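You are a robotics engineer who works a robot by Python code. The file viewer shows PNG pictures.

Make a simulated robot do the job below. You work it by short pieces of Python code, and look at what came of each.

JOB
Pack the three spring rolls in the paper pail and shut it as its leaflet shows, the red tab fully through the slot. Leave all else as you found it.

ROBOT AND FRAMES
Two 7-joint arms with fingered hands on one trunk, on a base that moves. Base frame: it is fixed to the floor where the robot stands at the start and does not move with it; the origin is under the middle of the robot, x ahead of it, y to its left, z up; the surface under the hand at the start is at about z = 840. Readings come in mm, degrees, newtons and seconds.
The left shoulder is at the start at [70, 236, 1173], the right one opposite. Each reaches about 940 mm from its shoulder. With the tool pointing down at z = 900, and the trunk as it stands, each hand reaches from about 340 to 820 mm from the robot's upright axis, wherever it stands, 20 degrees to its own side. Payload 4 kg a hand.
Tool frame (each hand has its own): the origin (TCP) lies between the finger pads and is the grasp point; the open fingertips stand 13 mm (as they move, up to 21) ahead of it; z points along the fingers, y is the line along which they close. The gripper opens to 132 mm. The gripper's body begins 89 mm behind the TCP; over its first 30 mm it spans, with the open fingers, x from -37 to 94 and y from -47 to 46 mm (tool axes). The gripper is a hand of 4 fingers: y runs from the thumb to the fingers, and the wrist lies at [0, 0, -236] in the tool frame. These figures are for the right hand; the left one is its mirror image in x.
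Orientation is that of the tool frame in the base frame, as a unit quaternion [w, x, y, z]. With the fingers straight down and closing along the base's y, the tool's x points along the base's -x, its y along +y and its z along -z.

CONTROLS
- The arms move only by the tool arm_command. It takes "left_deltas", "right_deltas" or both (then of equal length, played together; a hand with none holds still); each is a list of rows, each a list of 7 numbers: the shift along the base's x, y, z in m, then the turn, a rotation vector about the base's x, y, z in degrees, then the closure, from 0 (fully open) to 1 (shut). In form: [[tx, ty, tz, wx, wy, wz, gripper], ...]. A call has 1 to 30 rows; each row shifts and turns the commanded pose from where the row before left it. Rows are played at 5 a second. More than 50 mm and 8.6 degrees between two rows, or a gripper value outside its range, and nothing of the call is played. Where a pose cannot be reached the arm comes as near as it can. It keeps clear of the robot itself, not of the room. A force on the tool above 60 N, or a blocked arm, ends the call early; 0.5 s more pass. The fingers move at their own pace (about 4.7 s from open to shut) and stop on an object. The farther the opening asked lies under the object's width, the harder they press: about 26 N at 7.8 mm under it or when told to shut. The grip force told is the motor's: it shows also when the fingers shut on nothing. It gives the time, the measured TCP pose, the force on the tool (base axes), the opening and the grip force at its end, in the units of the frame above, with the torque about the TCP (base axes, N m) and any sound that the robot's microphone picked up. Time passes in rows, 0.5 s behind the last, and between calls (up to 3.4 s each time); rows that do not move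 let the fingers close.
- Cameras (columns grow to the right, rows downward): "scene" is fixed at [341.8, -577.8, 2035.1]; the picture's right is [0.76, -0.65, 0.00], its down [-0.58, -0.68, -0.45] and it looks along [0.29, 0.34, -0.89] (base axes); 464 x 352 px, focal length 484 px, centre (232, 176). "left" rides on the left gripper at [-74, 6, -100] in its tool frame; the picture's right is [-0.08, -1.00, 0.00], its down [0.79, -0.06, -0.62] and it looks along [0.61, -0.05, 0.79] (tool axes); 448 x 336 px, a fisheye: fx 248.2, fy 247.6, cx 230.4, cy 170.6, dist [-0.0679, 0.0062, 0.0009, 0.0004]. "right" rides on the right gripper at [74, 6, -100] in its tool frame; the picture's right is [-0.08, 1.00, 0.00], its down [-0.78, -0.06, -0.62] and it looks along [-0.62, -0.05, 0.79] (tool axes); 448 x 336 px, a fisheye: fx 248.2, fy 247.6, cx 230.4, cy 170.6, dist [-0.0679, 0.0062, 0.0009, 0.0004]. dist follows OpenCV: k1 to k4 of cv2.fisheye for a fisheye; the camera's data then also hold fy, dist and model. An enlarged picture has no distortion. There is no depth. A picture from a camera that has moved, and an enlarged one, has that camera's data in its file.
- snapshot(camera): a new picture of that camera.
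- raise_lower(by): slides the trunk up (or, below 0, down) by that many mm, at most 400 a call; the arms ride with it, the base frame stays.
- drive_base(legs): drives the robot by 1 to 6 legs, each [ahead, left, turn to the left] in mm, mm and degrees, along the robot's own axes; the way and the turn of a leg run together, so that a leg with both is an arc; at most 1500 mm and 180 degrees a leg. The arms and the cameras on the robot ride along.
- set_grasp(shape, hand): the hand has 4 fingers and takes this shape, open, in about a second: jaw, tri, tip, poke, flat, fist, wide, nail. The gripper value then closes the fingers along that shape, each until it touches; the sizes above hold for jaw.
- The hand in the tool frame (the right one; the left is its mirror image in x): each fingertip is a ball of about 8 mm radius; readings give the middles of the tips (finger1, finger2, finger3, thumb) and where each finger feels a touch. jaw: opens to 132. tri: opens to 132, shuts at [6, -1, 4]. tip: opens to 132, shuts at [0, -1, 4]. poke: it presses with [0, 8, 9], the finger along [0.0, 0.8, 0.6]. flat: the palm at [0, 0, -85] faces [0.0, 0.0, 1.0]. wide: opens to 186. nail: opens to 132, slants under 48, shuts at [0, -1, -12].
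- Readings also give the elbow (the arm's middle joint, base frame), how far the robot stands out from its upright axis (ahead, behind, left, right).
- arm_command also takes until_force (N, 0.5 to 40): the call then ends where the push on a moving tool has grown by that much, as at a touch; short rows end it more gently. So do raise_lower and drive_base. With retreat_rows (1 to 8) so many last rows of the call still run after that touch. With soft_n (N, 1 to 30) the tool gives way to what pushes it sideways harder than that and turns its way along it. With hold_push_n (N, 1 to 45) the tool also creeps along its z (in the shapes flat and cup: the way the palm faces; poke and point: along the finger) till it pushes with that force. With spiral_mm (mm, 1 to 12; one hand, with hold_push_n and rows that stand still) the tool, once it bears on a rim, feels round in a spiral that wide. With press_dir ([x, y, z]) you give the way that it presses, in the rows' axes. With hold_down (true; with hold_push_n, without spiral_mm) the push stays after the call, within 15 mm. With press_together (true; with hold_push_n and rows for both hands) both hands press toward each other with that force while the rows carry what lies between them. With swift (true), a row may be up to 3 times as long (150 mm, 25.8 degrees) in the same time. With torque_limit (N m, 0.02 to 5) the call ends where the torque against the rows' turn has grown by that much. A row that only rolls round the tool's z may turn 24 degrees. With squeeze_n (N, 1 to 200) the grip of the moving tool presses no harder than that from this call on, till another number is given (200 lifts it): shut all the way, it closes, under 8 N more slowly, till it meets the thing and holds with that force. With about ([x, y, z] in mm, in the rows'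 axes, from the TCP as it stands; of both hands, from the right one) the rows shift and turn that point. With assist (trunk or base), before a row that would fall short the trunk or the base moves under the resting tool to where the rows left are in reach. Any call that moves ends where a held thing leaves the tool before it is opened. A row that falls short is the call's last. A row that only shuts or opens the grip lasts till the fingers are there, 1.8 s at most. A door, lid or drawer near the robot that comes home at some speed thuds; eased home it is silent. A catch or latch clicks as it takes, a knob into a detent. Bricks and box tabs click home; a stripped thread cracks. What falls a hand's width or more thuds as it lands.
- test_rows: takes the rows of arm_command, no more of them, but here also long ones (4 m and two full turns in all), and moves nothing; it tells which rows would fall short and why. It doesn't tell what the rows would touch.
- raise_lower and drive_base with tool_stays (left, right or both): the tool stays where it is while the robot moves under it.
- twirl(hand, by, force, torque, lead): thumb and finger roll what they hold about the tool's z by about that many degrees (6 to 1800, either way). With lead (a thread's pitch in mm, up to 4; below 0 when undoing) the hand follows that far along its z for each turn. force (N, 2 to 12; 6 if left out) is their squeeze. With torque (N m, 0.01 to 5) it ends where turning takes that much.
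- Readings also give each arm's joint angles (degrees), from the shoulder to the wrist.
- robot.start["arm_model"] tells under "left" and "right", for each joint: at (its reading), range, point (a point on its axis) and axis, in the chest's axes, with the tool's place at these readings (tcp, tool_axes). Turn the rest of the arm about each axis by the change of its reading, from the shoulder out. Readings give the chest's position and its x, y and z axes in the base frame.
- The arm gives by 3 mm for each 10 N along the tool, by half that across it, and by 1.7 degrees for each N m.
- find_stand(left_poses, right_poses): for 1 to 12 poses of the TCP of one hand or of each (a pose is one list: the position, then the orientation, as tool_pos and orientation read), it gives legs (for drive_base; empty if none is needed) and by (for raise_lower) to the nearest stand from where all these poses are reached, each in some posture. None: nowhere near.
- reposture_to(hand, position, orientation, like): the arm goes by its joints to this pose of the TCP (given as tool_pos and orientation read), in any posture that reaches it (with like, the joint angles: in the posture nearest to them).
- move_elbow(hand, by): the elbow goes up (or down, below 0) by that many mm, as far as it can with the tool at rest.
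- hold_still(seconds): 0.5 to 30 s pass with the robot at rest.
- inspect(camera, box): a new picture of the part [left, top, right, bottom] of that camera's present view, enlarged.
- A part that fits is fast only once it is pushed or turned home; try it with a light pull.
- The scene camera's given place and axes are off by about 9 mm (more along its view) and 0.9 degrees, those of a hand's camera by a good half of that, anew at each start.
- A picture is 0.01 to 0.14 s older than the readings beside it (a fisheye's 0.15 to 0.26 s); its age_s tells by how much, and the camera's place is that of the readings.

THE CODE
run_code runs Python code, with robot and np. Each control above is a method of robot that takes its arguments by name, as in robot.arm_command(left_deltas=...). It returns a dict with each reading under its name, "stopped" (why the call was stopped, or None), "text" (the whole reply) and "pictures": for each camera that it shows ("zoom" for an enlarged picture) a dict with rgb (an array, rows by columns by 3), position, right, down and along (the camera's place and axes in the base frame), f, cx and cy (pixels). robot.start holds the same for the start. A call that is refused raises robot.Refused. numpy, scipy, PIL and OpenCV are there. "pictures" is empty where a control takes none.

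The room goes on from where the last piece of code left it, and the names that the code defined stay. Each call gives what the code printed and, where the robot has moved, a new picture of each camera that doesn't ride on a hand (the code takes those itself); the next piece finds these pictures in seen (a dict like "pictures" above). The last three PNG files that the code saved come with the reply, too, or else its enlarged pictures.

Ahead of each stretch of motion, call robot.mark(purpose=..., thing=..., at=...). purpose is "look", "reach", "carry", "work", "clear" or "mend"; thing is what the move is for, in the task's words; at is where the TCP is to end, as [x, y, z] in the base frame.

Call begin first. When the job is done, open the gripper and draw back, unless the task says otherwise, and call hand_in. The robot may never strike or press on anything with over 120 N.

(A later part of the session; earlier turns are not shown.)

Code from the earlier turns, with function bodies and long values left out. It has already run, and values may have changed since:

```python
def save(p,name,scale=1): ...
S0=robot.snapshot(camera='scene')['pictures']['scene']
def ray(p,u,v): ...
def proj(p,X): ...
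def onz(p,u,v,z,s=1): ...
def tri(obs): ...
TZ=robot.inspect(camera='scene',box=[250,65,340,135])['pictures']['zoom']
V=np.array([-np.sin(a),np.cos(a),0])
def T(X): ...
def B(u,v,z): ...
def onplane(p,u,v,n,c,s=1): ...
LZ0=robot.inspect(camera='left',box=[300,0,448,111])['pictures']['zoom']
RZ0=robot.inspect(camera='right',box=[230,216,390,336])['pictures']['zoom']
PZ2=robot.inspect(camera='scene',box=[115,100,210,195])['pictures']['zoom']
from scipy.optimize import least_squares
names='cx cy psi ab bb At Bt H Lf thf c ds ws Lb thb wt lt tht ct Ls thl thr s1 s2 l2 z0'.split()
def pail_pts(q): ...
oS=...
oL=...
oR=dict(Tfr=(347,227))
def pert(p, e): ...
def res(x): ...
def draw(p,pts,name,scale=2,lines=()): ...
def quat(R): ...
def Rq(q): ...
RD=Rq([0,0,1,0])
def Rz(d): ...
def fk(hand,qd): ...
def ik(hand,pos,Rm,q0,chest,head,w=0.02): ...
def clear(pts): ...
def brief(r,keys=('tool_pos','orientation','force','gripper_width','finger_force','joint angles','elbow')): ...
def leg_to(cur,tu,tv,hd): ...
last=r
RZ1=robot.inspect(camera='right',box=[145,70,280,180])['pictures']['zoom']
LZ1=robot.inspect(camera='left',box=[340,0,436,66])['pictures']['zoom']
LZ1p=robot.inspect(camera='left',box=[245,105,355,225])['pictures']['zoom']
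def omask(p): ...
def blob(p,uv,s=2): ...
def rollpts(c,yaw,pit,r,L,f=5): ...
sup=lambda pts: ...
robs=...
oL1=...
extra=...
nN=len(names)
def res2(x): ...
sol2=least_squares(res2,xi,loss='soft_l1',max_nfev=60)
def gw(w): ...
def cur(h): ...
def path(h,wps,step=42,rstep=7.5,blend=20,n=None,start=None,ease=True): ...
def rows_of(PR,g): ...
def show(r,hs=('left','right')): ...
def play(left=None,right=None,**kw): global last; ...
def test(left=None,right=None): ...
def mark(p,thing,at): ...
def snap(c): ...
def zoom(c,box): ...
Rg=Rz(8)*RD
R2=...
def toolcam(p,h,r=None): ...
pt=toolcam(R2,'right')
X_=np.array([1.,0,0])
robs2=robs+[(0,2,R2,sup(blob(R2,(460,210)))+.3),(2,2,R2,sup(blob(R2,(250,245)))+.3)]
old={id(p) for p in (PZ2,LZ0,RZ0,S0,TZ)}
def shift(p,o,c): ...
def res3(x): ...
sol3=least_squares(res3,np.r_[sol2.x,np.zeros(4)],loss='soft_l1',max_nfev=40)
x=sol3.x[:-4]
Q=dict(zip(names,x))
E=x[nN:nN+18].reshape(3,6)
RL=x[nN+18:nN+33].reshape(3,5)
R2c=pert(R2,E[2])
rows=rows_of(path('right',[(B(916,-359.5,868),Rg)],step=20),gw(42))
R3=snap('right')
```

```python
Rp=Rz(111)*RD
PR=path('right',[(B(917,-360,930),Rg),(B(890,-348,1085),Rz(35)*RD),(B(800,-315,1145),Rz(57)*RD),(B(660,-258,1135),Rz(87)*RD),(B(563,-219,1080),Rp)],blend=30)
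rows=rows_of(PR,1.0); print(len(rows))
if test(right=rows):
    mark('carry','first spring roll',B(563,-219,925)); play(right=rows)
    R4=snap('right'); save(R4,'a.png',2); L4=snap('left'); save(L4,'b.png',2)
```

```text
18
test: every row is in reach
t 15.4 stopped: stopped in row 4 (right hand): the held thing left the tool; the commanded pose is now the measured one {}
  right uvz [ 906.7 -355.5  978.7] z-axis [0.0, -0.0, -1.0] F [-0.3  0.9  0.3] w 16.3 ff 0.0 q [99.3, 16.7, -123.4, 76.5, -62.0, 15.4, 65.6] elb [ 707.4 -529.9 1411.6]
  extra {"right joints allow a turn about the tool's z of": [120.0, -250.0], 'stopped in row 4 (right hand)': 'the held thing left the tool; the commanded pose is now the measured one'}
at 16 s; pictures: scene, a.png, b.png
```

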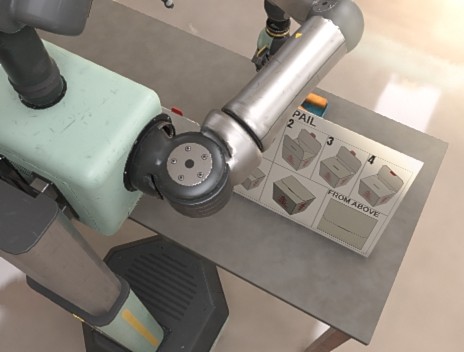

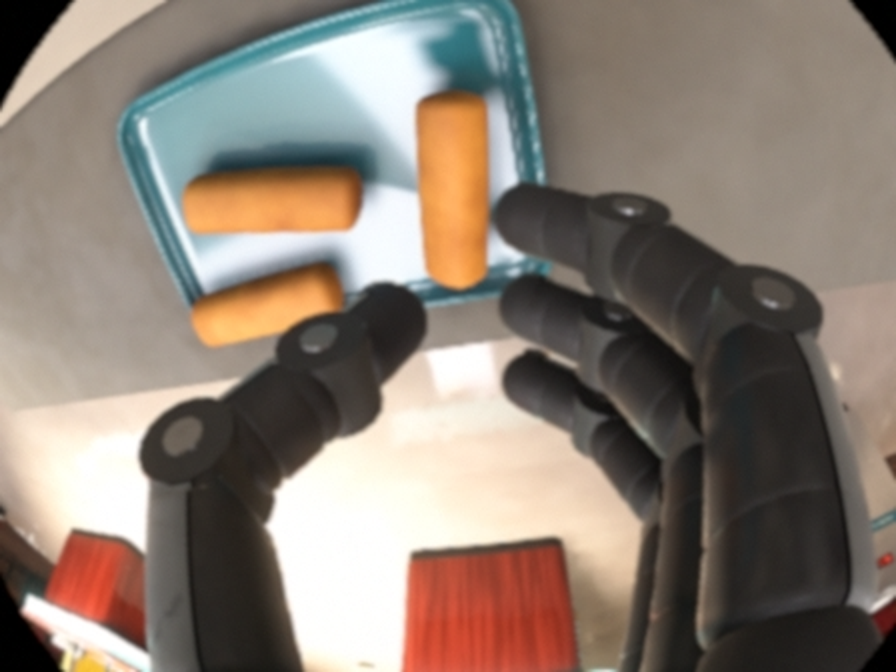

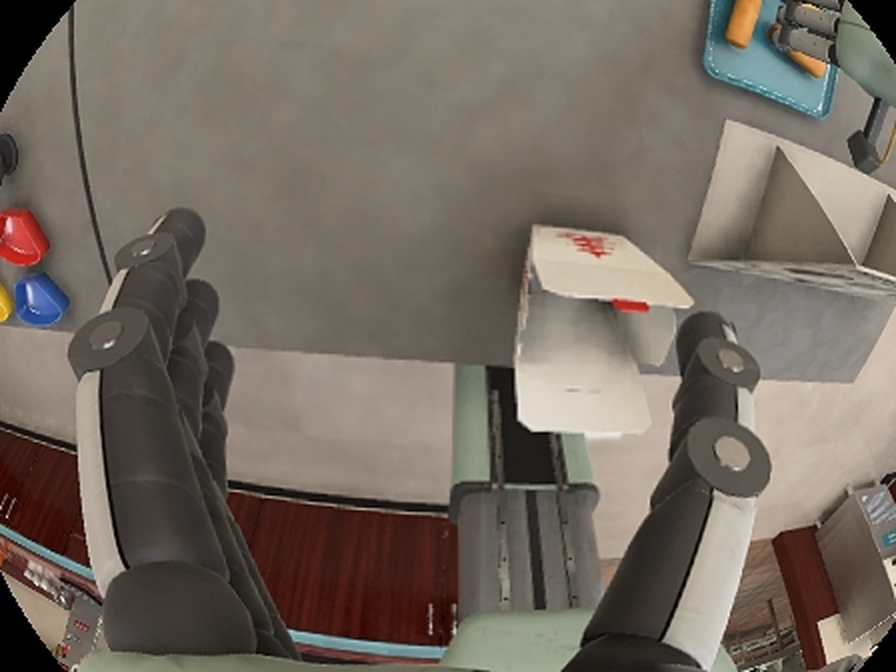

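```python
def fitroll(obs,x0,e=None):
    f=lambda a:np.concatenate([sup(proj(p,rollpts(a[:3],a[3],0,14,85)))-s for p,s in obs])
    s=least_squares(f,x0,loss='soft_l1'); return s.x,np.sqrt(np.mean(s.fun**2))
LZ4=zoom('left',[340,0,436,66]); save(LZ4,'a.png',2)
for e in (E[2],np.r_[E[2][:2],0,E[2][3:]],np.zeros(6)):
    p=pert(R4,e)
    for k,uv in ((0,(452,190)),(2,(270,200))):
        a,rm=fitroll([(p,sup(blob(R4,uv))+.3)],RL[k,:4]); print(k,T(a[:3]),a[3],rm)
    a,rm=fitroll([(pert(R3,e),sup(blob(R3,(452,290)))+.3)],RL[0,:4]); print('gripped',T(a[:3]),a[3],rm)
a,rm=fitroll([(pert(R4,E[2]),sup(blob(R4,(452,190)))+.3),(pert(LZ4,E[1]),sup(blob(LZ4,(205,610)))+.4)],RL[0,:4]); print('stereo',T(a[:3]),a[3],rm)
```

```text
0 [ 911.2 -356.9  869.7] 13.534472938943189 0.4606247730821937
2 [ 898.6 -443.   865.1] 98.84192510434075 0.28735135853854044
gripped [ 918.5 -360.3  856.4] 8.16840346835586 2.309161279706595
0 [ 906.1 -356.1  876.3] 13.534472905105204 0.4606247733205536
2 [ 893.5 -442.1  871.7] 98.84192508247345 0.28735135846227794
gripped [ 913.5 -358.8  863. ] 8.168403512207272 2.3091612786763527
0 [ 908.3 -358.1  877.7] 13.66114980232992 0.4542712759761415
2 [ 896.  -444.2  873.5] 99.10147946944879 0.2870517837788854
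gripped [ 914.4 -360.2  864.4] 8.300552910851899 2.3158410029192282
stereo [ 913.3 -356.8  862.1] 13.836001240825462 1.3409779315673866
at 16 s; pictures: a.png
```

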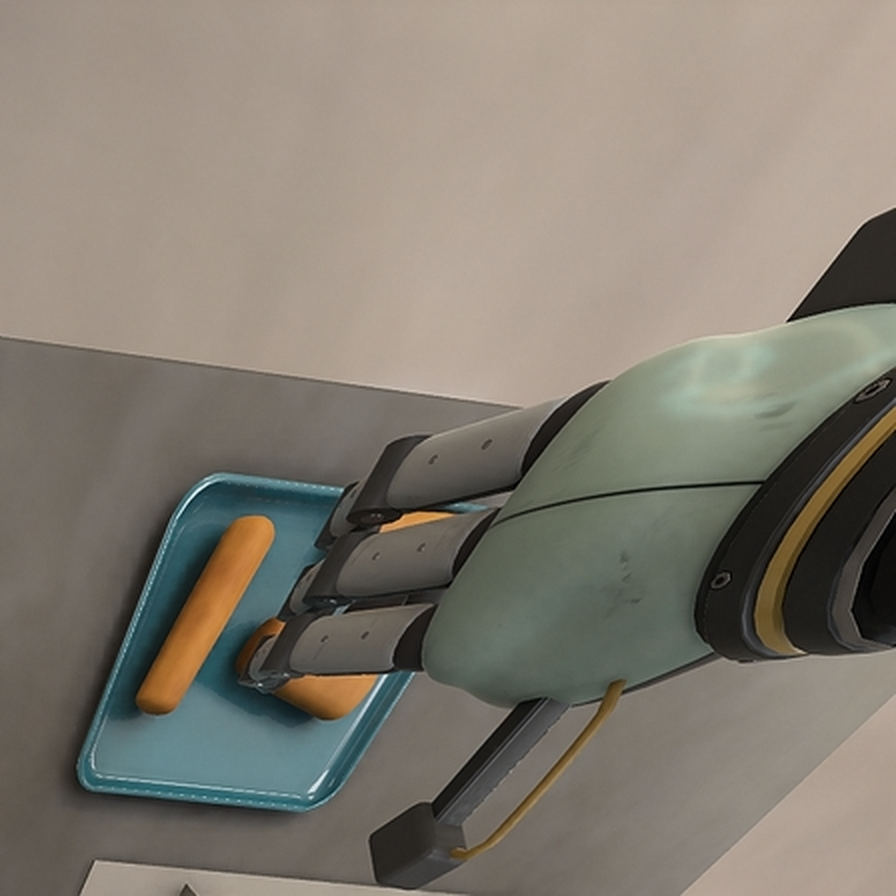

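```python
Rg=Rz(14)*RD
mark('mend','first spring roll',B(914,-359,859))
play(right=rows_of(path('right',[(B(914,-359,890),Rg)]),gw(42)))
play(right=rows_of(path('right',[(B(914,-359,859),Rg)],step=6,ease=False),gw(42)),until_force=3)
R3=snap('right'); save(R3,'a.png',2)
```

```text
t 17.3 stopped: None {}
  right uvz [ 913.7 -358.9  887.8] z-axis [-0.0, 0.0, -1.0] F [-0.4  0.6 -0.9] w 41.7 ff 0.1 q [88.7, 13.5, -125.0, 65.8, -56.5, 12.4, 63.8] elb [ 712.5 -512.9 1349.1]
  extra {"right joints allow a turn about the tool's z of": [130.0, -250.0]}
t 19.1 stopped: stopped in row 5 (right hand): the force on the tool changed by as much as was asked; the commanded pose now lies on the row's line, as far along as the tool got {'right_touch': [[23.7, 31.8, 12.7], None, None, None]}
  right uvz [ 914.8 -359.3  865.4] z-axis [-0.0, 0.0, -1.0] F [ 0.1 -1.   0.9] w 41.7 ff 0.1 q [85.8, 12.2, -125.1, 62.0, -55.5, 12.2, 62.1] elb [ 711.4 -501.2 1328. ]
  extra {'right_touch': [[23.7, 31.8, 12.7], None, None, None], "right joints allow a turn about the tool's z of": [130.0, -250.0], 'stopped in row 5 (right hand)': "the force on the tool changed by as much as was asked; the commanded pose now lies on the row's line, as far along as the tool got"}
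at 19 s; pictures: scene, a.png
```

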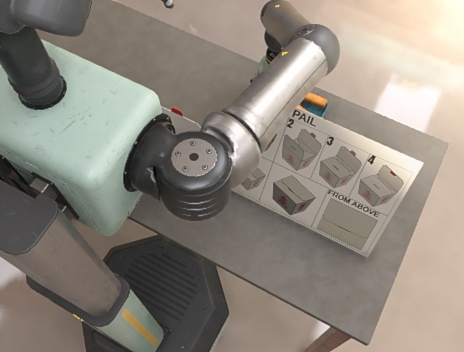

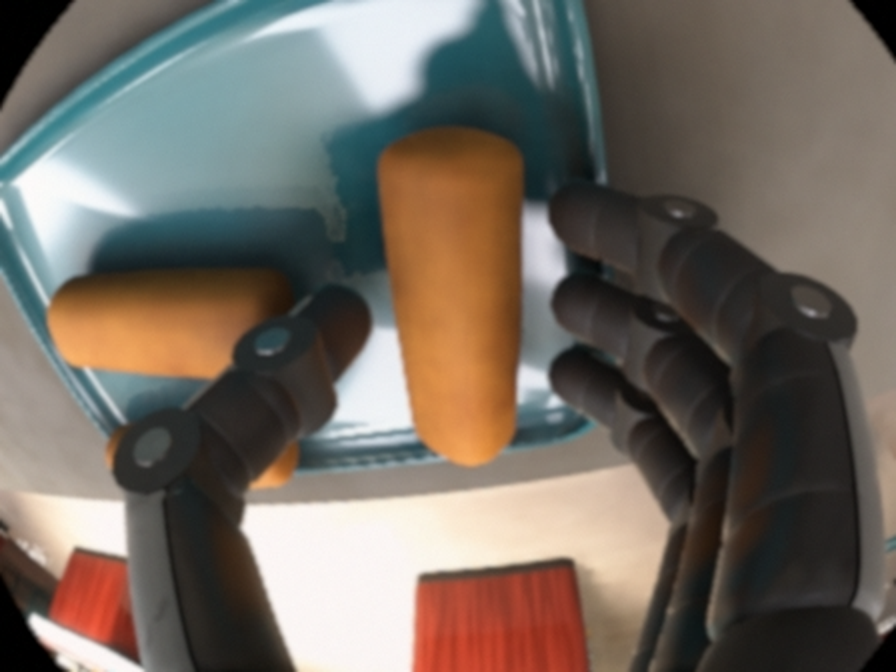

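```python
d=V*0.0005
play(right=[[0,0,0,0,0,0,gw(31)],[0,0,-.001,0,0,0,gw(31)],[d[0],d[1],-.0025,0,0,0,gw(31)],[d[0],d[1],-.0025,0,0,0,gw(31)]],until_force=4)
play(right=[[0,0,0,0,0,0,1.0]],squeeze_n=9); print(last['right_fingertips'])
R3=snap('right'); save(R3,'a.png',2)
```

```text
t 21.0 stopped: None {'right_touch': [[23.9, 28.5, 7.3], None, None, [0.5, -16.4, 4.8]]}
  right uvz [ 914.4 -358.7  861.2] z-axis [0.0, 0.0, -1.0] F [ 0.6 -1.6  1.5] w 31.2 ff 0.1 q [85.2, 11.8, -125.2, 61.2, -55.2, 12.1, 61.9] elb [ 711.3 -501.2 1323.7]
  extra {'right_touch': [[23.9, 28.5, 7.3], None, None, [0.5, -16.4, 4.8]], "right joints allow a turn about the tool's z of": [130.0, -250.0]}
t 22.4 stopped: None {'right_touch': [[23.4, 11.5, 3.2], [0.2, 10.9, 4.4], [-22.6, 11.0, 4.2], [-0.5, -15.1, 4.1]]}
  right uvz [ 914.2 -357.5  860.8] z-axis [0.0, 0.0, -1.0] F [-0.6  0.2 -1.1] w 26.1 ff 9.5 q [85.1, 11.8, -125.2, 61.2, -55.2, 12.1, 62.0] elb [ 710.5 -499.4 1324.9]
  extra {'left_mean force': [-0.19, -0.06, 0.1], 'right_mean force': [0.24, -0.36, 0.95], 'right_touch': [[23.4, 11.5, 3.2], [0.2, 10.9, 4.4], [-22.6, 11.0, 4.2], [-0.5, -15.1, 4.1]], "right joints allow a turn about the tool's z of": [130.0, -250.0]}
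[[22.7, 18.2, 4.1], [0.7, 18.2, 4.4], [-22.8, 16.7, 4.9], [0.4, -22.5, 3.1]]
at 22 s; pictures: scene, a.png
```

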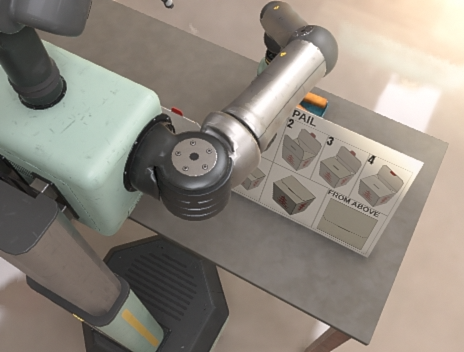

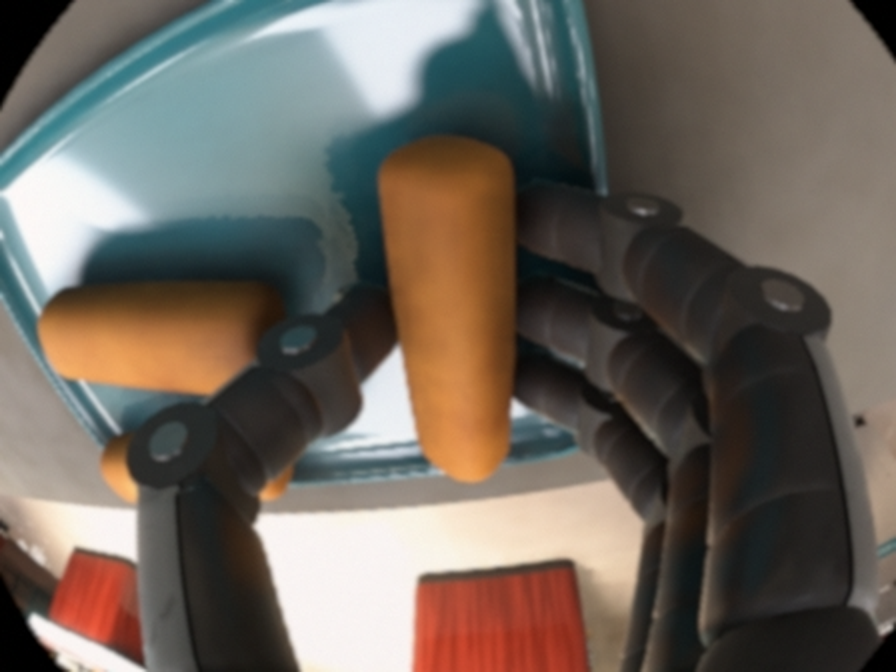

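```python
PR=path('right',[(B(914,-358,885),Rg,18),(B(914,-358,930),Rg),(B(890,-348,1085),Rz(35)*RD),(B(800,-315,1145),Rz(57)*RD),(B(660,-258,1135),Rz(87)*RD),(B(563,-219,1080),Rp)],blend=30)
rows=rows_of(PR,1.0); print(len(rows))
if test(right=rows):
    mark('carry','first spring roll',B(563,-219,925)); play(right=rows)
    R4=snap('right'); save(R4,'a.png',2); L4=snap('left'); save(L4,'b.png',2)
```

```text
19
test: every row is in reach
t 27.4 stopped: None {'right_touch': [[23.7, 10.9, 2.9], [-0.6, 11.8, 3.7], [-23.0, 10.2, 4.3], [0.3, -14.5, 4.4]]}
  right uvz [ 562.6 -219.2 1076.9] z-axis [0.0, 0.0, -1.0] F [ 0.3  0.6 -0.8] w 24.8 ff 8.8 q [115.5, 2.9, -104.2, 137.8, -62.9, 7.9, 43.5] elb [ 686.9 -443.5 1516. ]
  extra {'right_touch': [[23.7, 10.9, 2.9], [-0.6, 11.8, 3.7], [-23.0, 10.2, 4.3], [0.3, -14.5, 4.4]], "right joints allow a turn about the tool's z of": [130.0, -210.0]}
at 27 s; pictures: scene, a.png, b.png
```

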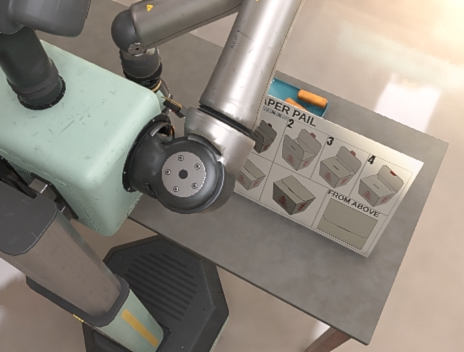

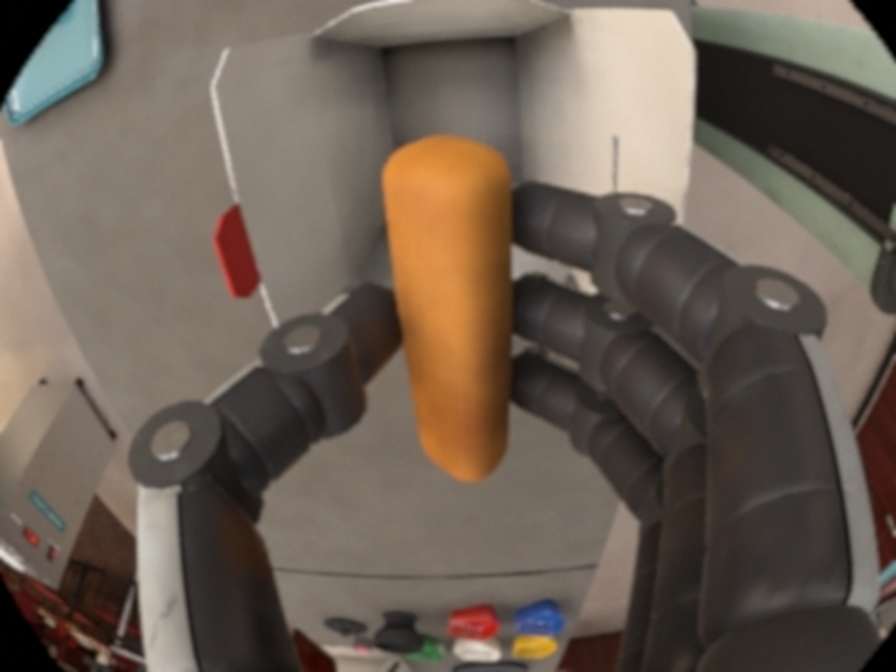

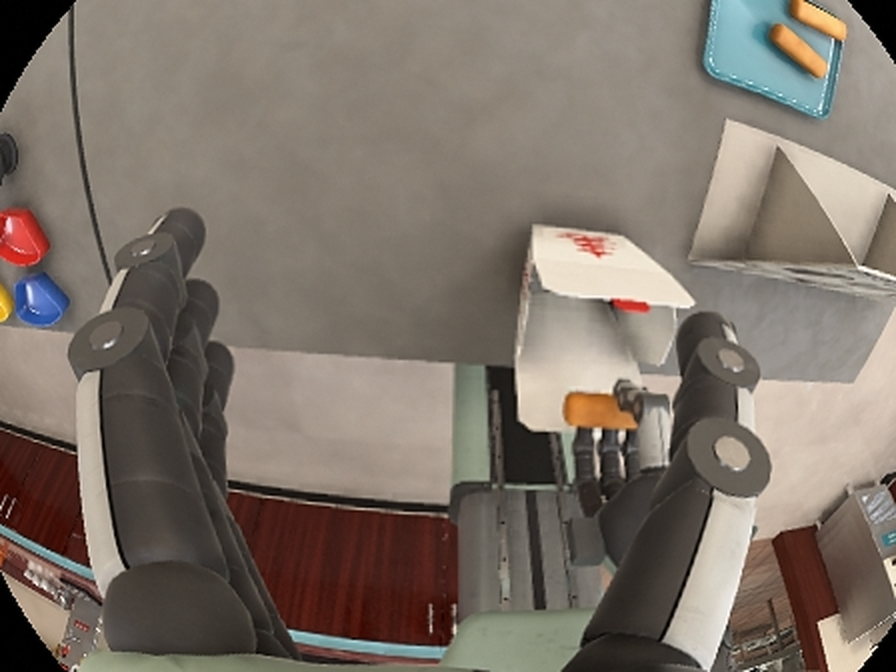

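```python
LZ4=zoom('left',[262,180,362,290]); save(LZ4,'a.png',3)
PP=pail_pts(Q)
edges=[('Tfl','Tfr'),('Tfr','Tbr'),('Tbr','Tbl'),('Tbl','Tfl'),('Ifl','Ifr'),('Ifr','Ibr'),('Ibr','Ibl'),('Ibl','Ifl'),('Tfl','flol'),('flol','fhil'),('fhil','fhir'),('fhir','flor'),('flor','Tfr'),('Tbl','blol'),('blol','bhil'),('bhil','bhir'),('bhir','blor'),('blor','Tbr'),('tab0l','tab1l'),('tab1l','tab2l'),('tab2l','tab2r'),('tab2r','tab1r'),('tab1r','tab0r'),('slotl','slotr')]
draw(pert(R4,E[2]),[],'b.png',3,[(PP[a],PP[b]) for a,b in edges])
draw(R4,[],'c.png',3,[(PP[a],PP[b]) for a,b in edges])
last4=last
```

```text
at 27 s; pictures: a.png, b.png, c.png
```

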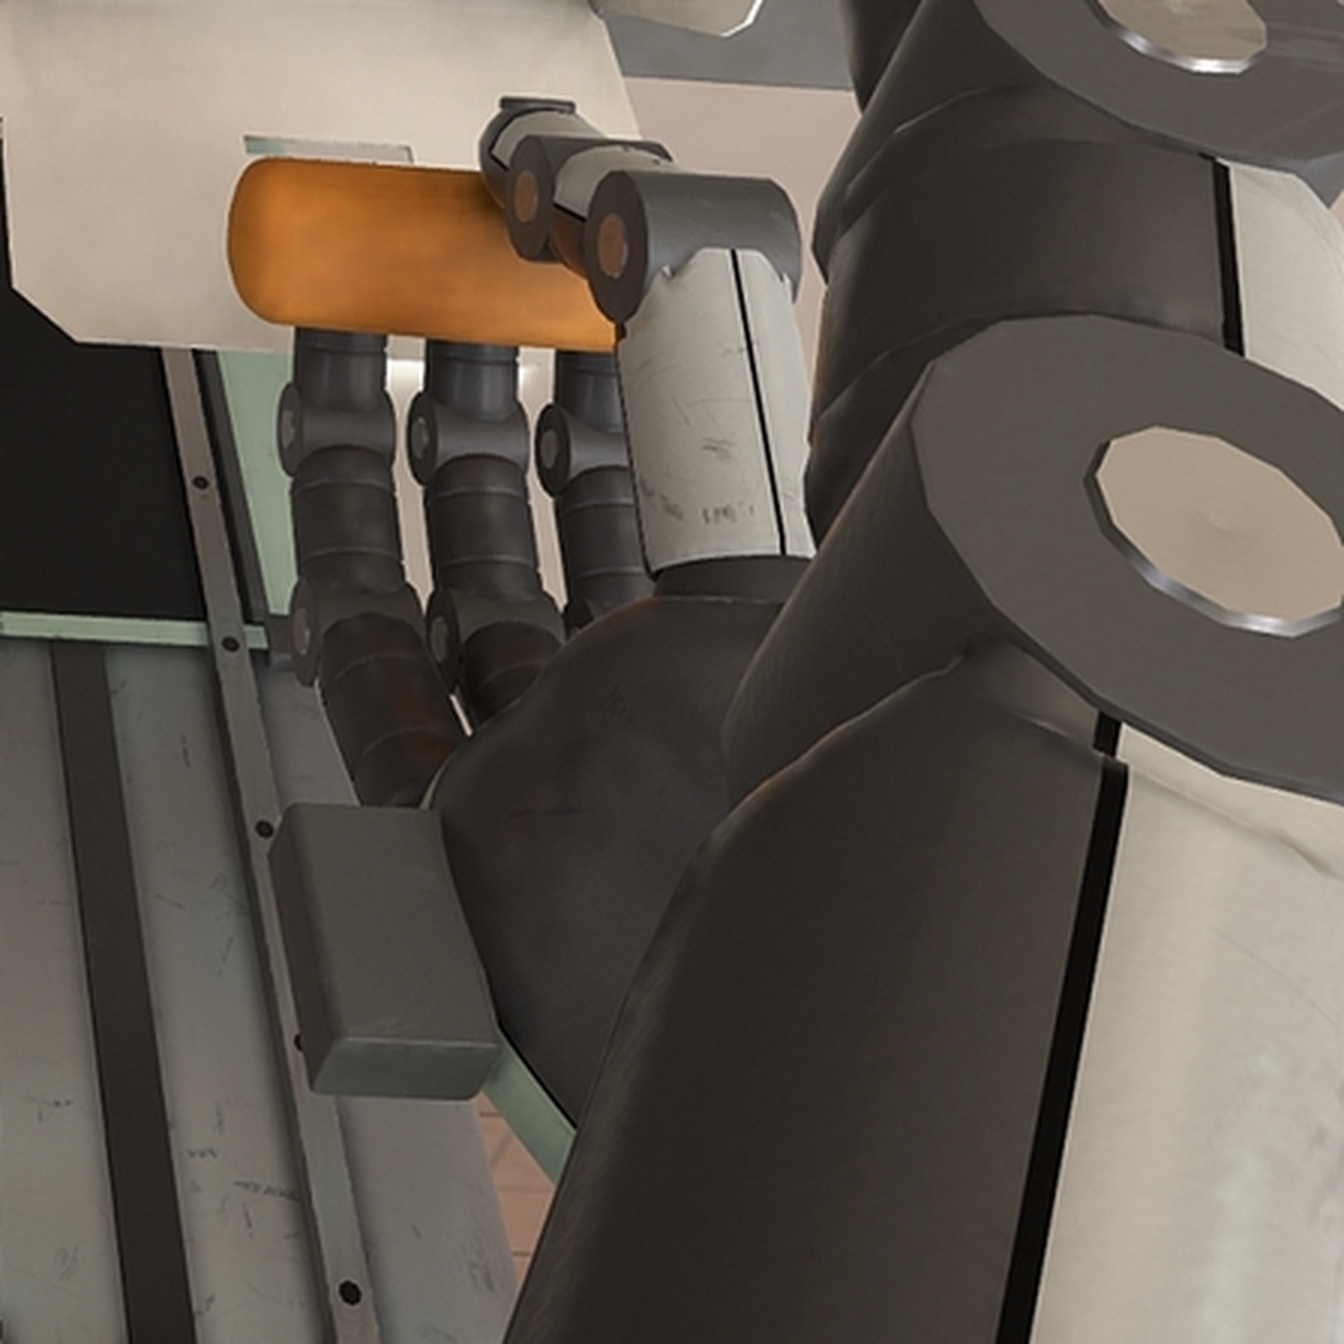

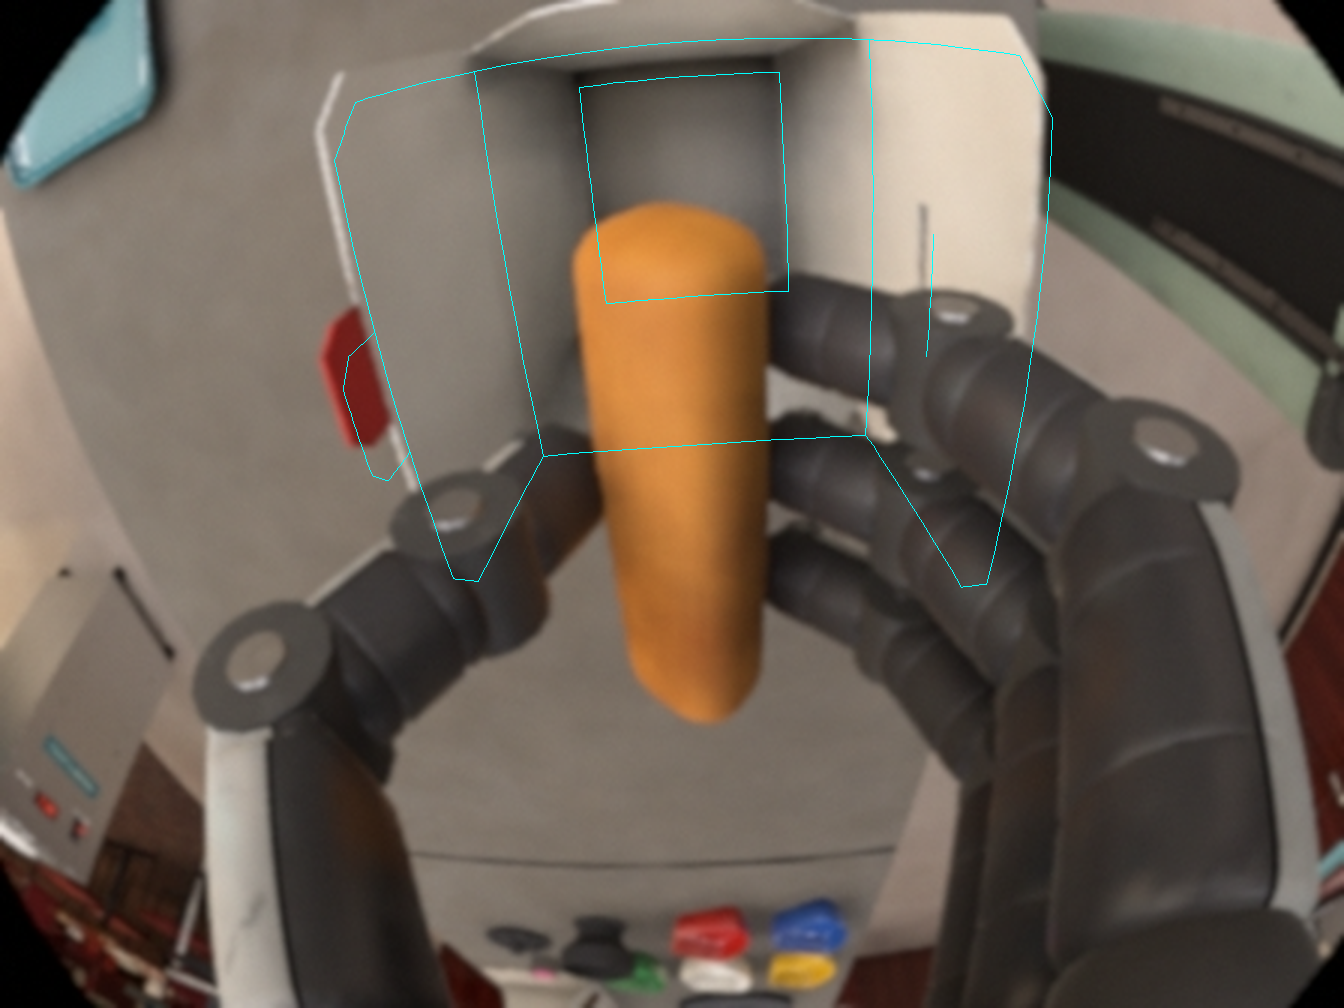

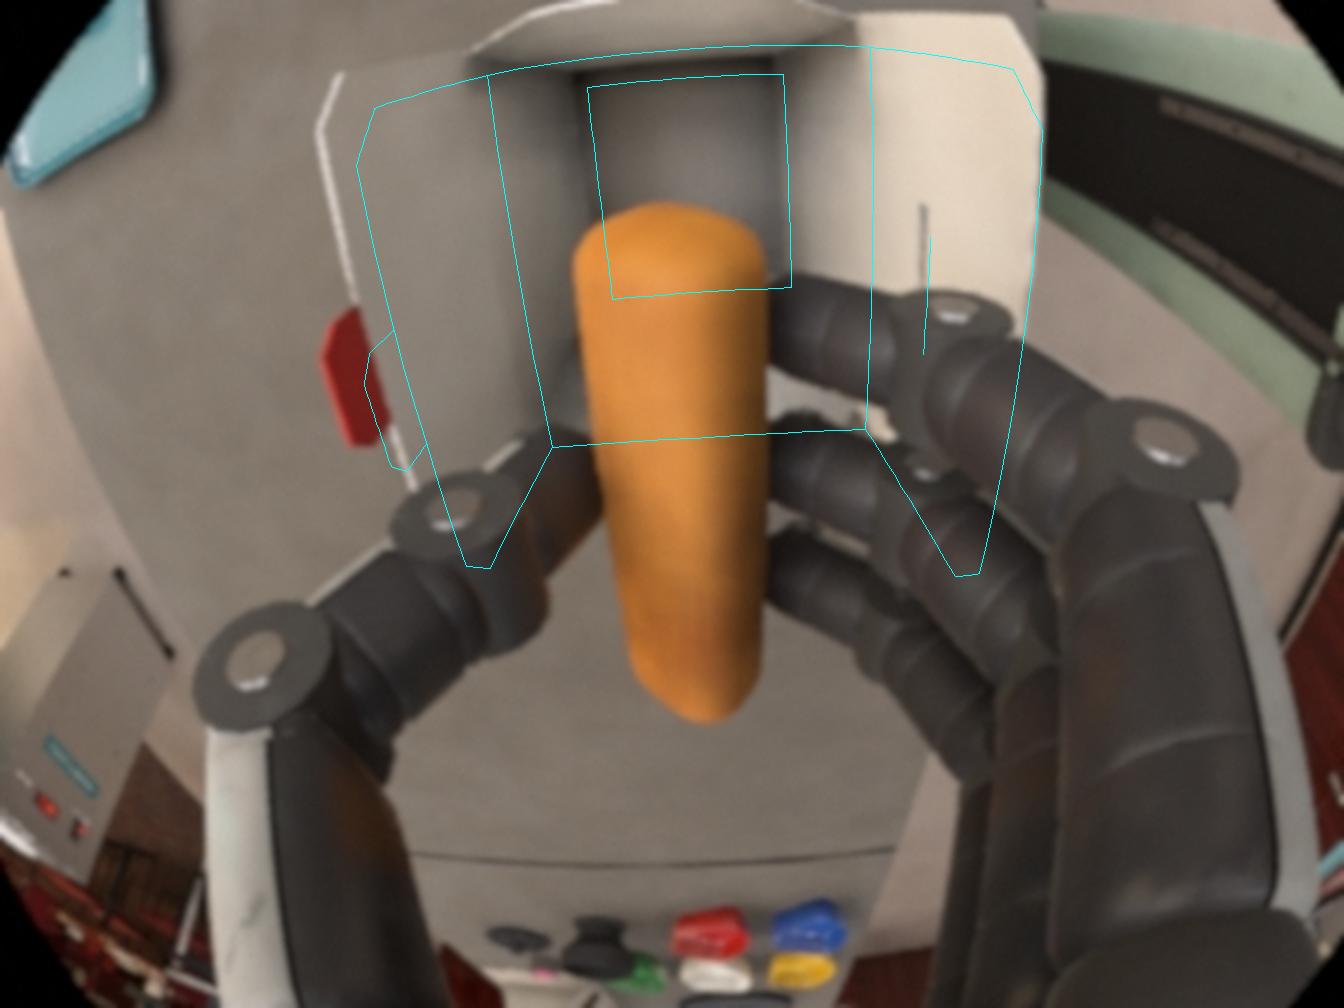

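```python
oR4=dict(blor=(340,73),bhir=(320,128),tab0r=(357,305),tab1r=(333,325),tab2r=(323,358),tab2l=(349,445),tab1l=(370,447),tab0l=(391,424),Tbr=(469,57),Tfr=(857,17),flor=(1008,16),fhir=(1043,76),Ibr=(574,73),Ifr=(772,57))
LZ4p=zoom('left',[245,105,355,225]); save(LZ4p,'a.png',3)
tR,RR=cur('right')
def handpts(h):
    xt1,yt1,zt1,xt2,yt2,zt2,xf1,yf1,zf1,xf2,yf2,zf2=h
    Lp=[([-xt1,yt1,zt1],(526,198)),([-xt2,yt2,zt2],(612,245)),([-xf1-23,yf1,zf1],(289,430)),([-xf1,yf1,zf1],(421,438)),([-xf1+23,yf1,zf1],(549,448)),([-xf2-23,yf2,zf2],(301,632)),([-xf2,yf2,zf2],(439,637))]
    Rp_=[([xt1,yt1,zt1],(455,508)),([xt2,yt2,zt2],(257,660)),([xf1+23,yf1,zf1],(955,308)),([xf2+23,yf2,zf2],(1167,440)),([xf1,yf1,zf1],(925,468))]
    return Lp,Rp_
pics=[LZ0,RZ0,LZ1p,RZ1,R2,R4,LZ4]; pidx={id(p):i for i,p in enumerate(pics)}; pidx[id(LZ1)]=2
def res4(x):
    pn=x[-42:].reshape(7,6); h=x[-54:-42]; od=x[-58:-54]; x=x[:-58]
    q=dict(zip(names,x[:nN])); P=pail_pts(q); e=x[nN:nN+18].reshape(3,6); rl=x[nN+18:nN+33].reshape(3,5); rr,LL=x[nN+33:nN+35]; ex=x[nN+35:].reshape(-1,3); r=[]
    cache={}
    def C(p,ci):
        if id(p) not in cache: cache[id(p)]=pert(shift(p,od,np.array([360,-98,0])) if id(p) in old else p,e[ci]+(pn[pidx[id(p)]] if id(p) in pidx else 0))
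        return cache[id(p)]
    for ci,p,o,s,w in ((0,PZ2,oS,3,1),(1,LZ0,oL,2,1),(2,RZ0,oR,2,1),(1,LZ1p,oL1,3,1),(2,R4,oR4,3,1.5)):
        r+=list(w*(proj(C(p,ci),np.array([P[k] for k in o]))-np.array(list(o.values()))/s).ravel())
    for ob,p,ci,w in zip(handpts(h),(LZ4,R4),(1,2),(.7,1)):
        r+=list(w*(proj(C(p,ci),RR.apply([a for a,b in ob])+tR)-np.array([b for a,b in ob])/3).ravel())
    RP=[rollpts(a[:3],a[3],a[4],rr,LL) for a in rl]
    for k,ci,p,s in robs2: r+=list((sup(proj(C(p,ci),RP[k]))-s)/(3 if p is R2 else 6))
    for X,ob in zip(ex,extra):
        for ci,p,u,v in ob: r+=list((proj(C(p,ci),X)-[u,v])/2)
    for ee,sg in zip(e,(1,.55,.55)): r+=list(ee/(np.array([4,4,7,.5,.5,.5])*sg))
    r+=list((pn/[.6,.6,.6,.15,.15,.15]).ravel())
    r+=list(od/[4,4,2,.3]); r.append((q['z0']-840)/2)
    return np.array(r)
sol4=least_squares(res4,np.r_[sol3.x,12,-38,-18,13,-55,-52,10,42,-8,11,58,-45,np.zeros(42)],loss='soft_l1',max_nfev=30); x=sol4.x[:-58]
Q=dict(zip(names,x)); print({k:float(round(v,1)) for k,v in Q.items()}); E=x[nN:nN+18].reshape(3,6); print(np.round(E,2).tolist(),sol4.x[-58:-54].round(2).tolist()); print('hand',sol4.x[-54:-42].reshape(4,3))
RL=x[nN+18:nN+33].reshape(3,5); print(RL[:,3:],[T(a[:3]) for a in RL],x[nN+33:nN+35],[T(a) for a in x[nN+35:].reshape(-1,3)]); print(np.sqrt(np.mean(sol4.fun**2)),np.abs(sol4.fun).max())
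print(T([Q['cx'],Q['cy'],0])); print(sol4.x[-42:].reshape(7,6))
pt=toolcam(pert(R4,E[2]),'right'); h=sol4.x[-54:-42]
print('thumb outer',onplane(pt,194,685,X_,h[3]-.5,3),'finger outer',onplane(pt,1240,475,X_,h[9]+22.5,3))
pl=toolcam(pert(LZ4,E[1]),'right')
for uv in [(290,803),(345,1040),(310,1090),(268,850)]: print([onplane(pl,*uv,X_,xx,3) for xx in (-55,-62)])
```

```text
{'cx': 608.2, 'cy': -3.8, 'psi': 21.2, 'ab': 43.9, 'bb': 54.2, 'At': 58.2, 'Bt': 69.9, 'H': 105.9, 'Lf': 94.0, 'thf': 8.6, 'c': 11.7, 'ds': 43.3, 'ws': 18.0, 'Lb': 79.0, 'thb': 8.4, 'wt': 16.1, 'lt': 17.0, 'tht': 0.2, 'ct': 5.3, 'Ls': 45.1, 'thl': 7.2, 'thr': 6.5, 's1': 20.7, 's2': 28.6, 'l2': 40.2, 'z0': 840.4}
[[0.39, -1.24, 8.51, -0.1, -0.09, -0.08], [2.72, -1.41, -1.63, -0.11, -0.13, -0.41], [0.47, 3.41, 11.82, 0.77, 0.04, 0.04]] [-0.85, -3.5, -0.87, 0.06]
hand [[ 10.8 -30.6 -17.3]
 [ 11.5 -49.6 -45.3]
 [  9.3  33.  -12.8]
 [  9.4  46.4 -43.3]]
[[  7.8  -0.3]
 [113.7  -0.2]
 [ 99.    3.5]] [array([ 920.2, -360.6,  859.6]), array([ 955.5, -468.5,  860.2]), array([ 901.4, -442.8,  859.7])] [14. 85.] [array([ 743.6, -369.5, 1100.8]), array([ 590.2, -371.6,  844.4]), array([ 782.3, -371.6,  840.1])]
0.6044939920497936 3.6709545760134006
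[ 566.2 -222.     0. ]
[[-0.2  0.1  0.1  0.1 -0.  -0. ]
 [-0.2  0.   0.1 -0.  -0.1  0. ]
 [ 0.3 -0.4 -0.1 -0.  -0.  -0.1]
 [ 0.  -0.  -0.   0.   0.  -0. ]
 [ 0.1 -0.1  0.   0.   0.   0. ]
 [ 0.1  0.2  0.   0.1  0.1 -0. ]
 [ 0.   0.2 -0.1 -0.1  0.   0. ]]
thumb outer [ 11.  -59.  -49.4] finger outer [ 31.9  52.7 -48.6]
[array([-55. ,   2.5, -99.9]), array([ -62. ,  -18. , -112.3])]
[array([ -55. ,   -0.6, -132.9]), array([ -62. ,  -20.8, -142.9])]
[array([ -55. ,   16.3, -131.2]), array([ -62. ,   -5.2, -141.3])]
[array([-55. ,  15.3, -99.4]), array([ -62. ,   -6.1, -111.8])]
at 27 s; pictures: a.png
```

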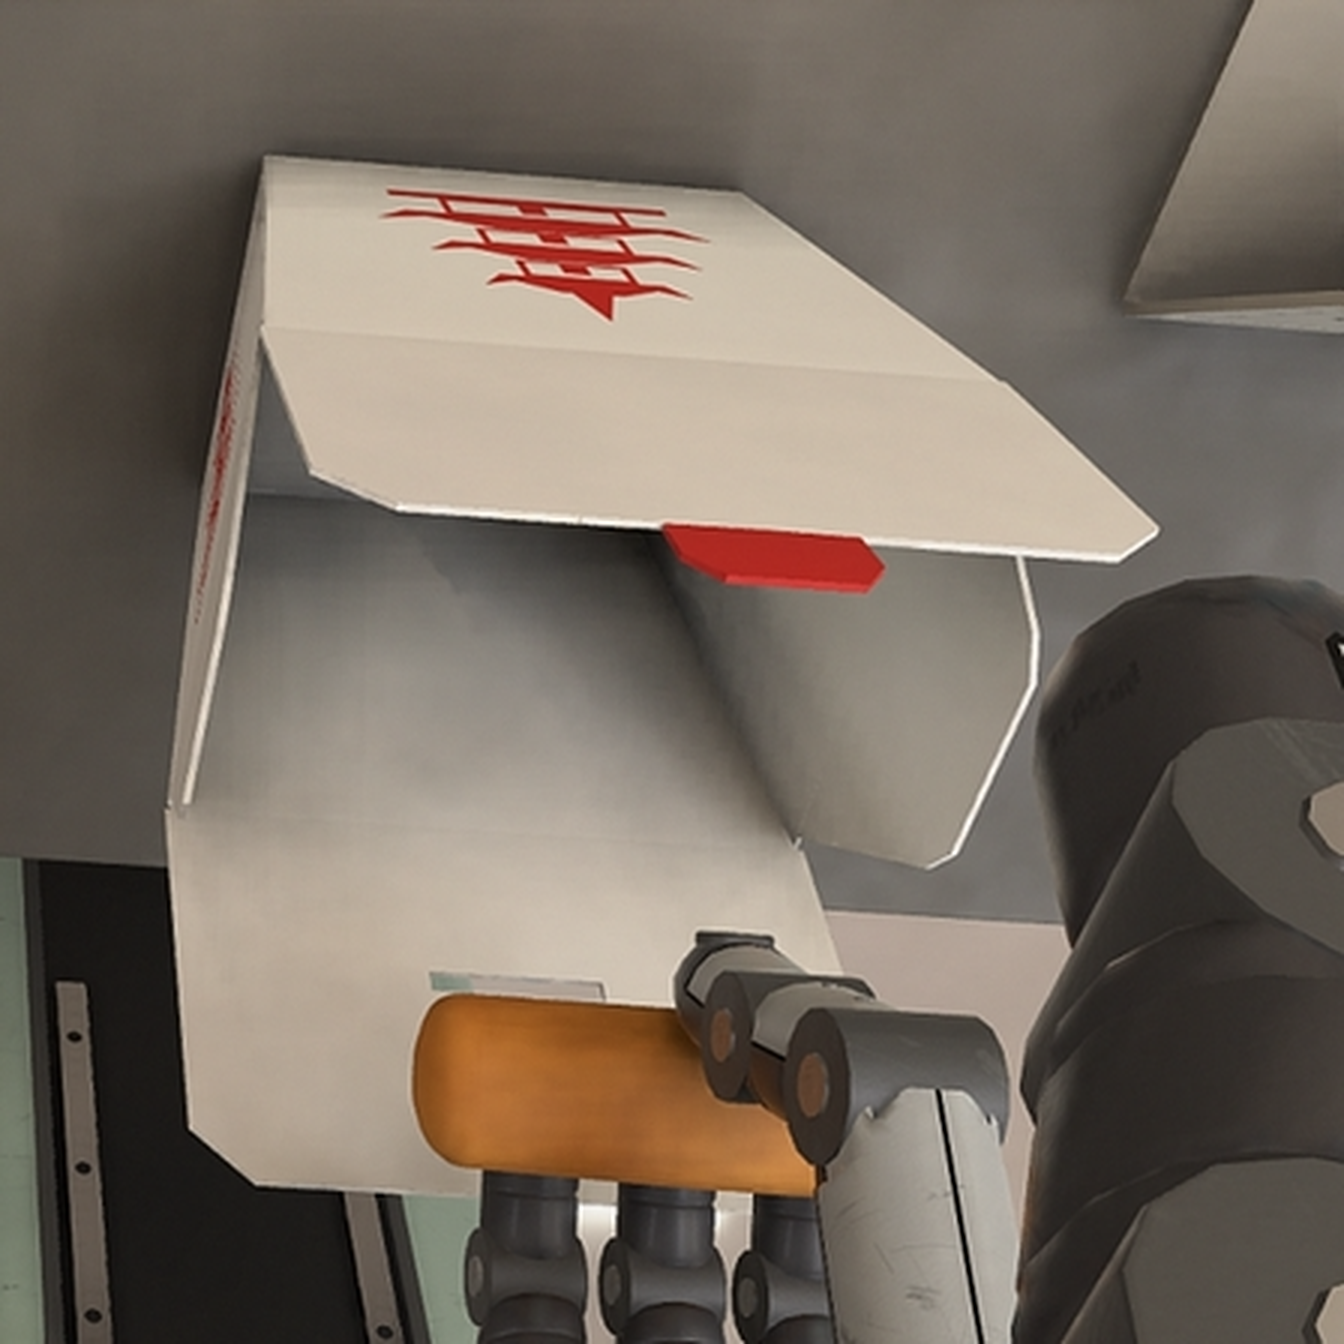

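```python
mark('carry','first spring roll',B(563.7,-222,912))
play(right=rows_of(path('right',[(B(563.7,-222,1050),Rp),(B(563.7,-222,950),Rp)],step=30),1.0))
play(right=rows_of(path('right',[(B(563.7,-222,912),Rp)],step=6,ease=False),1.0),until_force=2)
R5=snap('right'); save(R5,'a.png',2); save(zoom('left',[245,105,365,245]),'b.png',2)
```

```text
t 29.2 stopped: None {'right_touch': [[22.7, 11.1, 2.6], [0.3, 11.8, 4.0], [-23.3, 9.9, 4.0], [0.1, -13.8, 4.5]]}
  right uvz [ 562.7 -222.6  952. ] z-axis [0.0, 0.0, -1.0] F [ 0.5 -0.5 -0.5] w 24.8 ff 9.2 q [100.0, -3.3, -121.1, 129.1, -58.7, -11.3, 36.5] elb [ 712.9 -407.1 1412. ]
  extra {'right_touch': [[22.7, 11.1, 2.6], [0.3, 11.8, 4.0], [-23.3, 9.9, 4.0], [0.1, -13.8, 4.5]], "right joints allow a turn about the tool's z of": [140.0, -210.0]}
t 31.2 stopped: None {'right_touch': [[23.0, 10.6, 3.3], [0.0, 10.3, 4.1], [-23.2, 8.9, 3.9], [-0.1, -15.5, 3.5]]}
  right uvz [ 564.3 -221.   913.3] z-axis [0.0, 0.0, -1.0] F [ 0.4  0.2 -0.4] w 22.7 ff 9.0 q [94.9, -4.4, -125.5, 124.6, -56.9, -15.3, 32.9] elb [ 712.2 -401.6 1385.3]
  extra {'right_touch': [[23.0, 10.6, 3.3], [0.0, 10.3, 4.1], [-23.2, 8.9, 3.9], [-0.1, -15.5, 3.5]], "right joints allow a turn about the tool's z of": [140.0, -200.0]}
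at 31 s; pictures: scene, a.png, b.png
```

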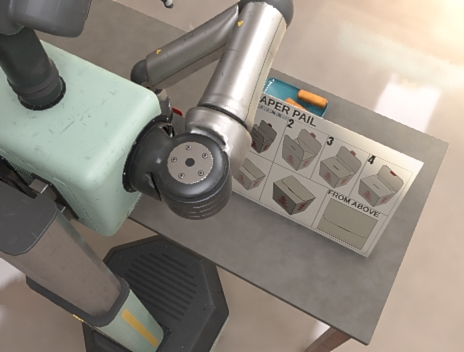

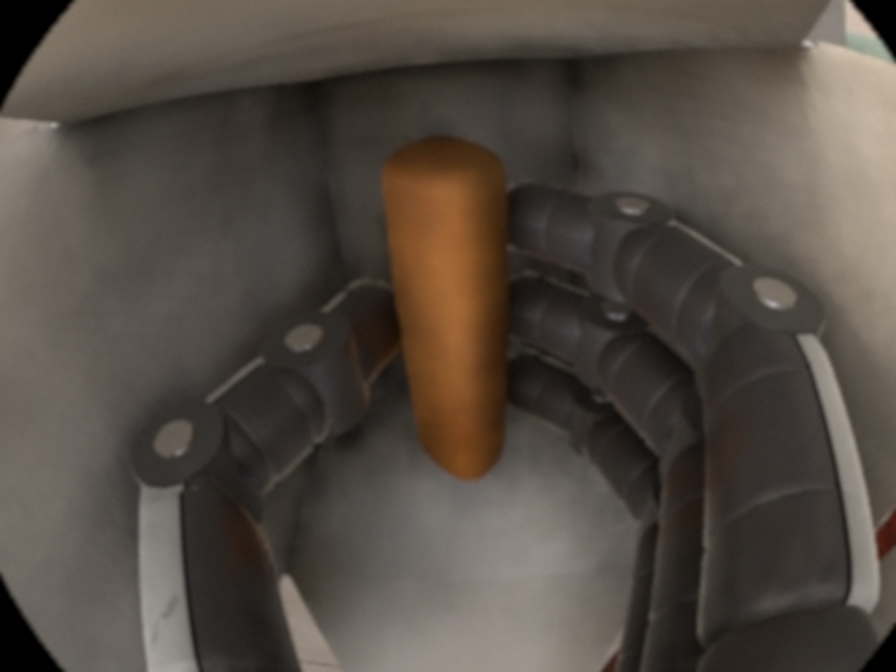

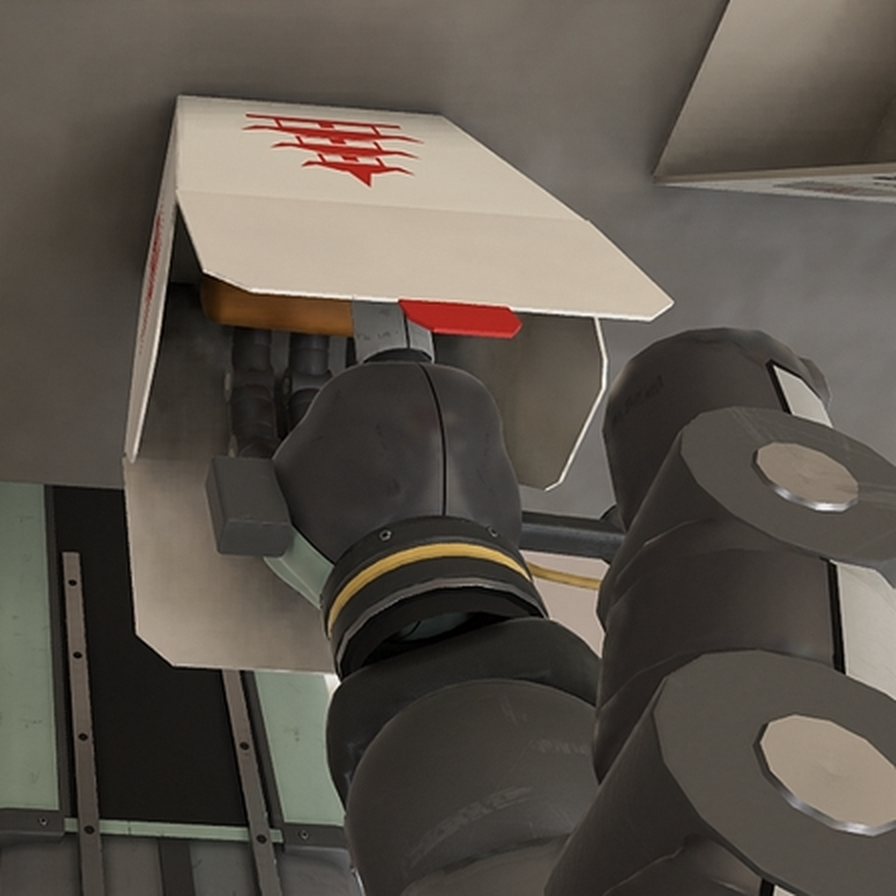

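```python
mark('clear','first spring roll',B(563.7,-222,909))
play(right=[[0,0,-.003,0,0,0,1.0],[0,0,0,0,0,0,gw(34)]])
R5=snap('right'); save(R5,'a.png',2)
```

```text
t 35.8 stopped: None {'right_touch': [[23.0, 56.3, -36.1], [0.0, 56.2, -35.5], [-23.0, 54.8, -35.5], [0.2, -62.3, -41.0]]}
  right uvz [ 562.4 -221.5  911.8] z-axis [-0.0, 0.0, -1.0] F [-1.5 -1.3  5.7] w 33.3 ff 0.0 q [94.6, -4.2, -125.6, 124.4, -56.7, -15.3, 32.4] elb [ 713.3 -404.5 1381.8]
  extra {'right_touch': [[23.0, 56.3, -36.1], [0.0, 56.2, -35.5], [-23.0, 54.8, -35.5], [0.2, -62.3, -41.0]], "right joints allow a turn about the tool's z of": [140.0, -200.0]}
at 36 s; pictures: scene, a.png
```

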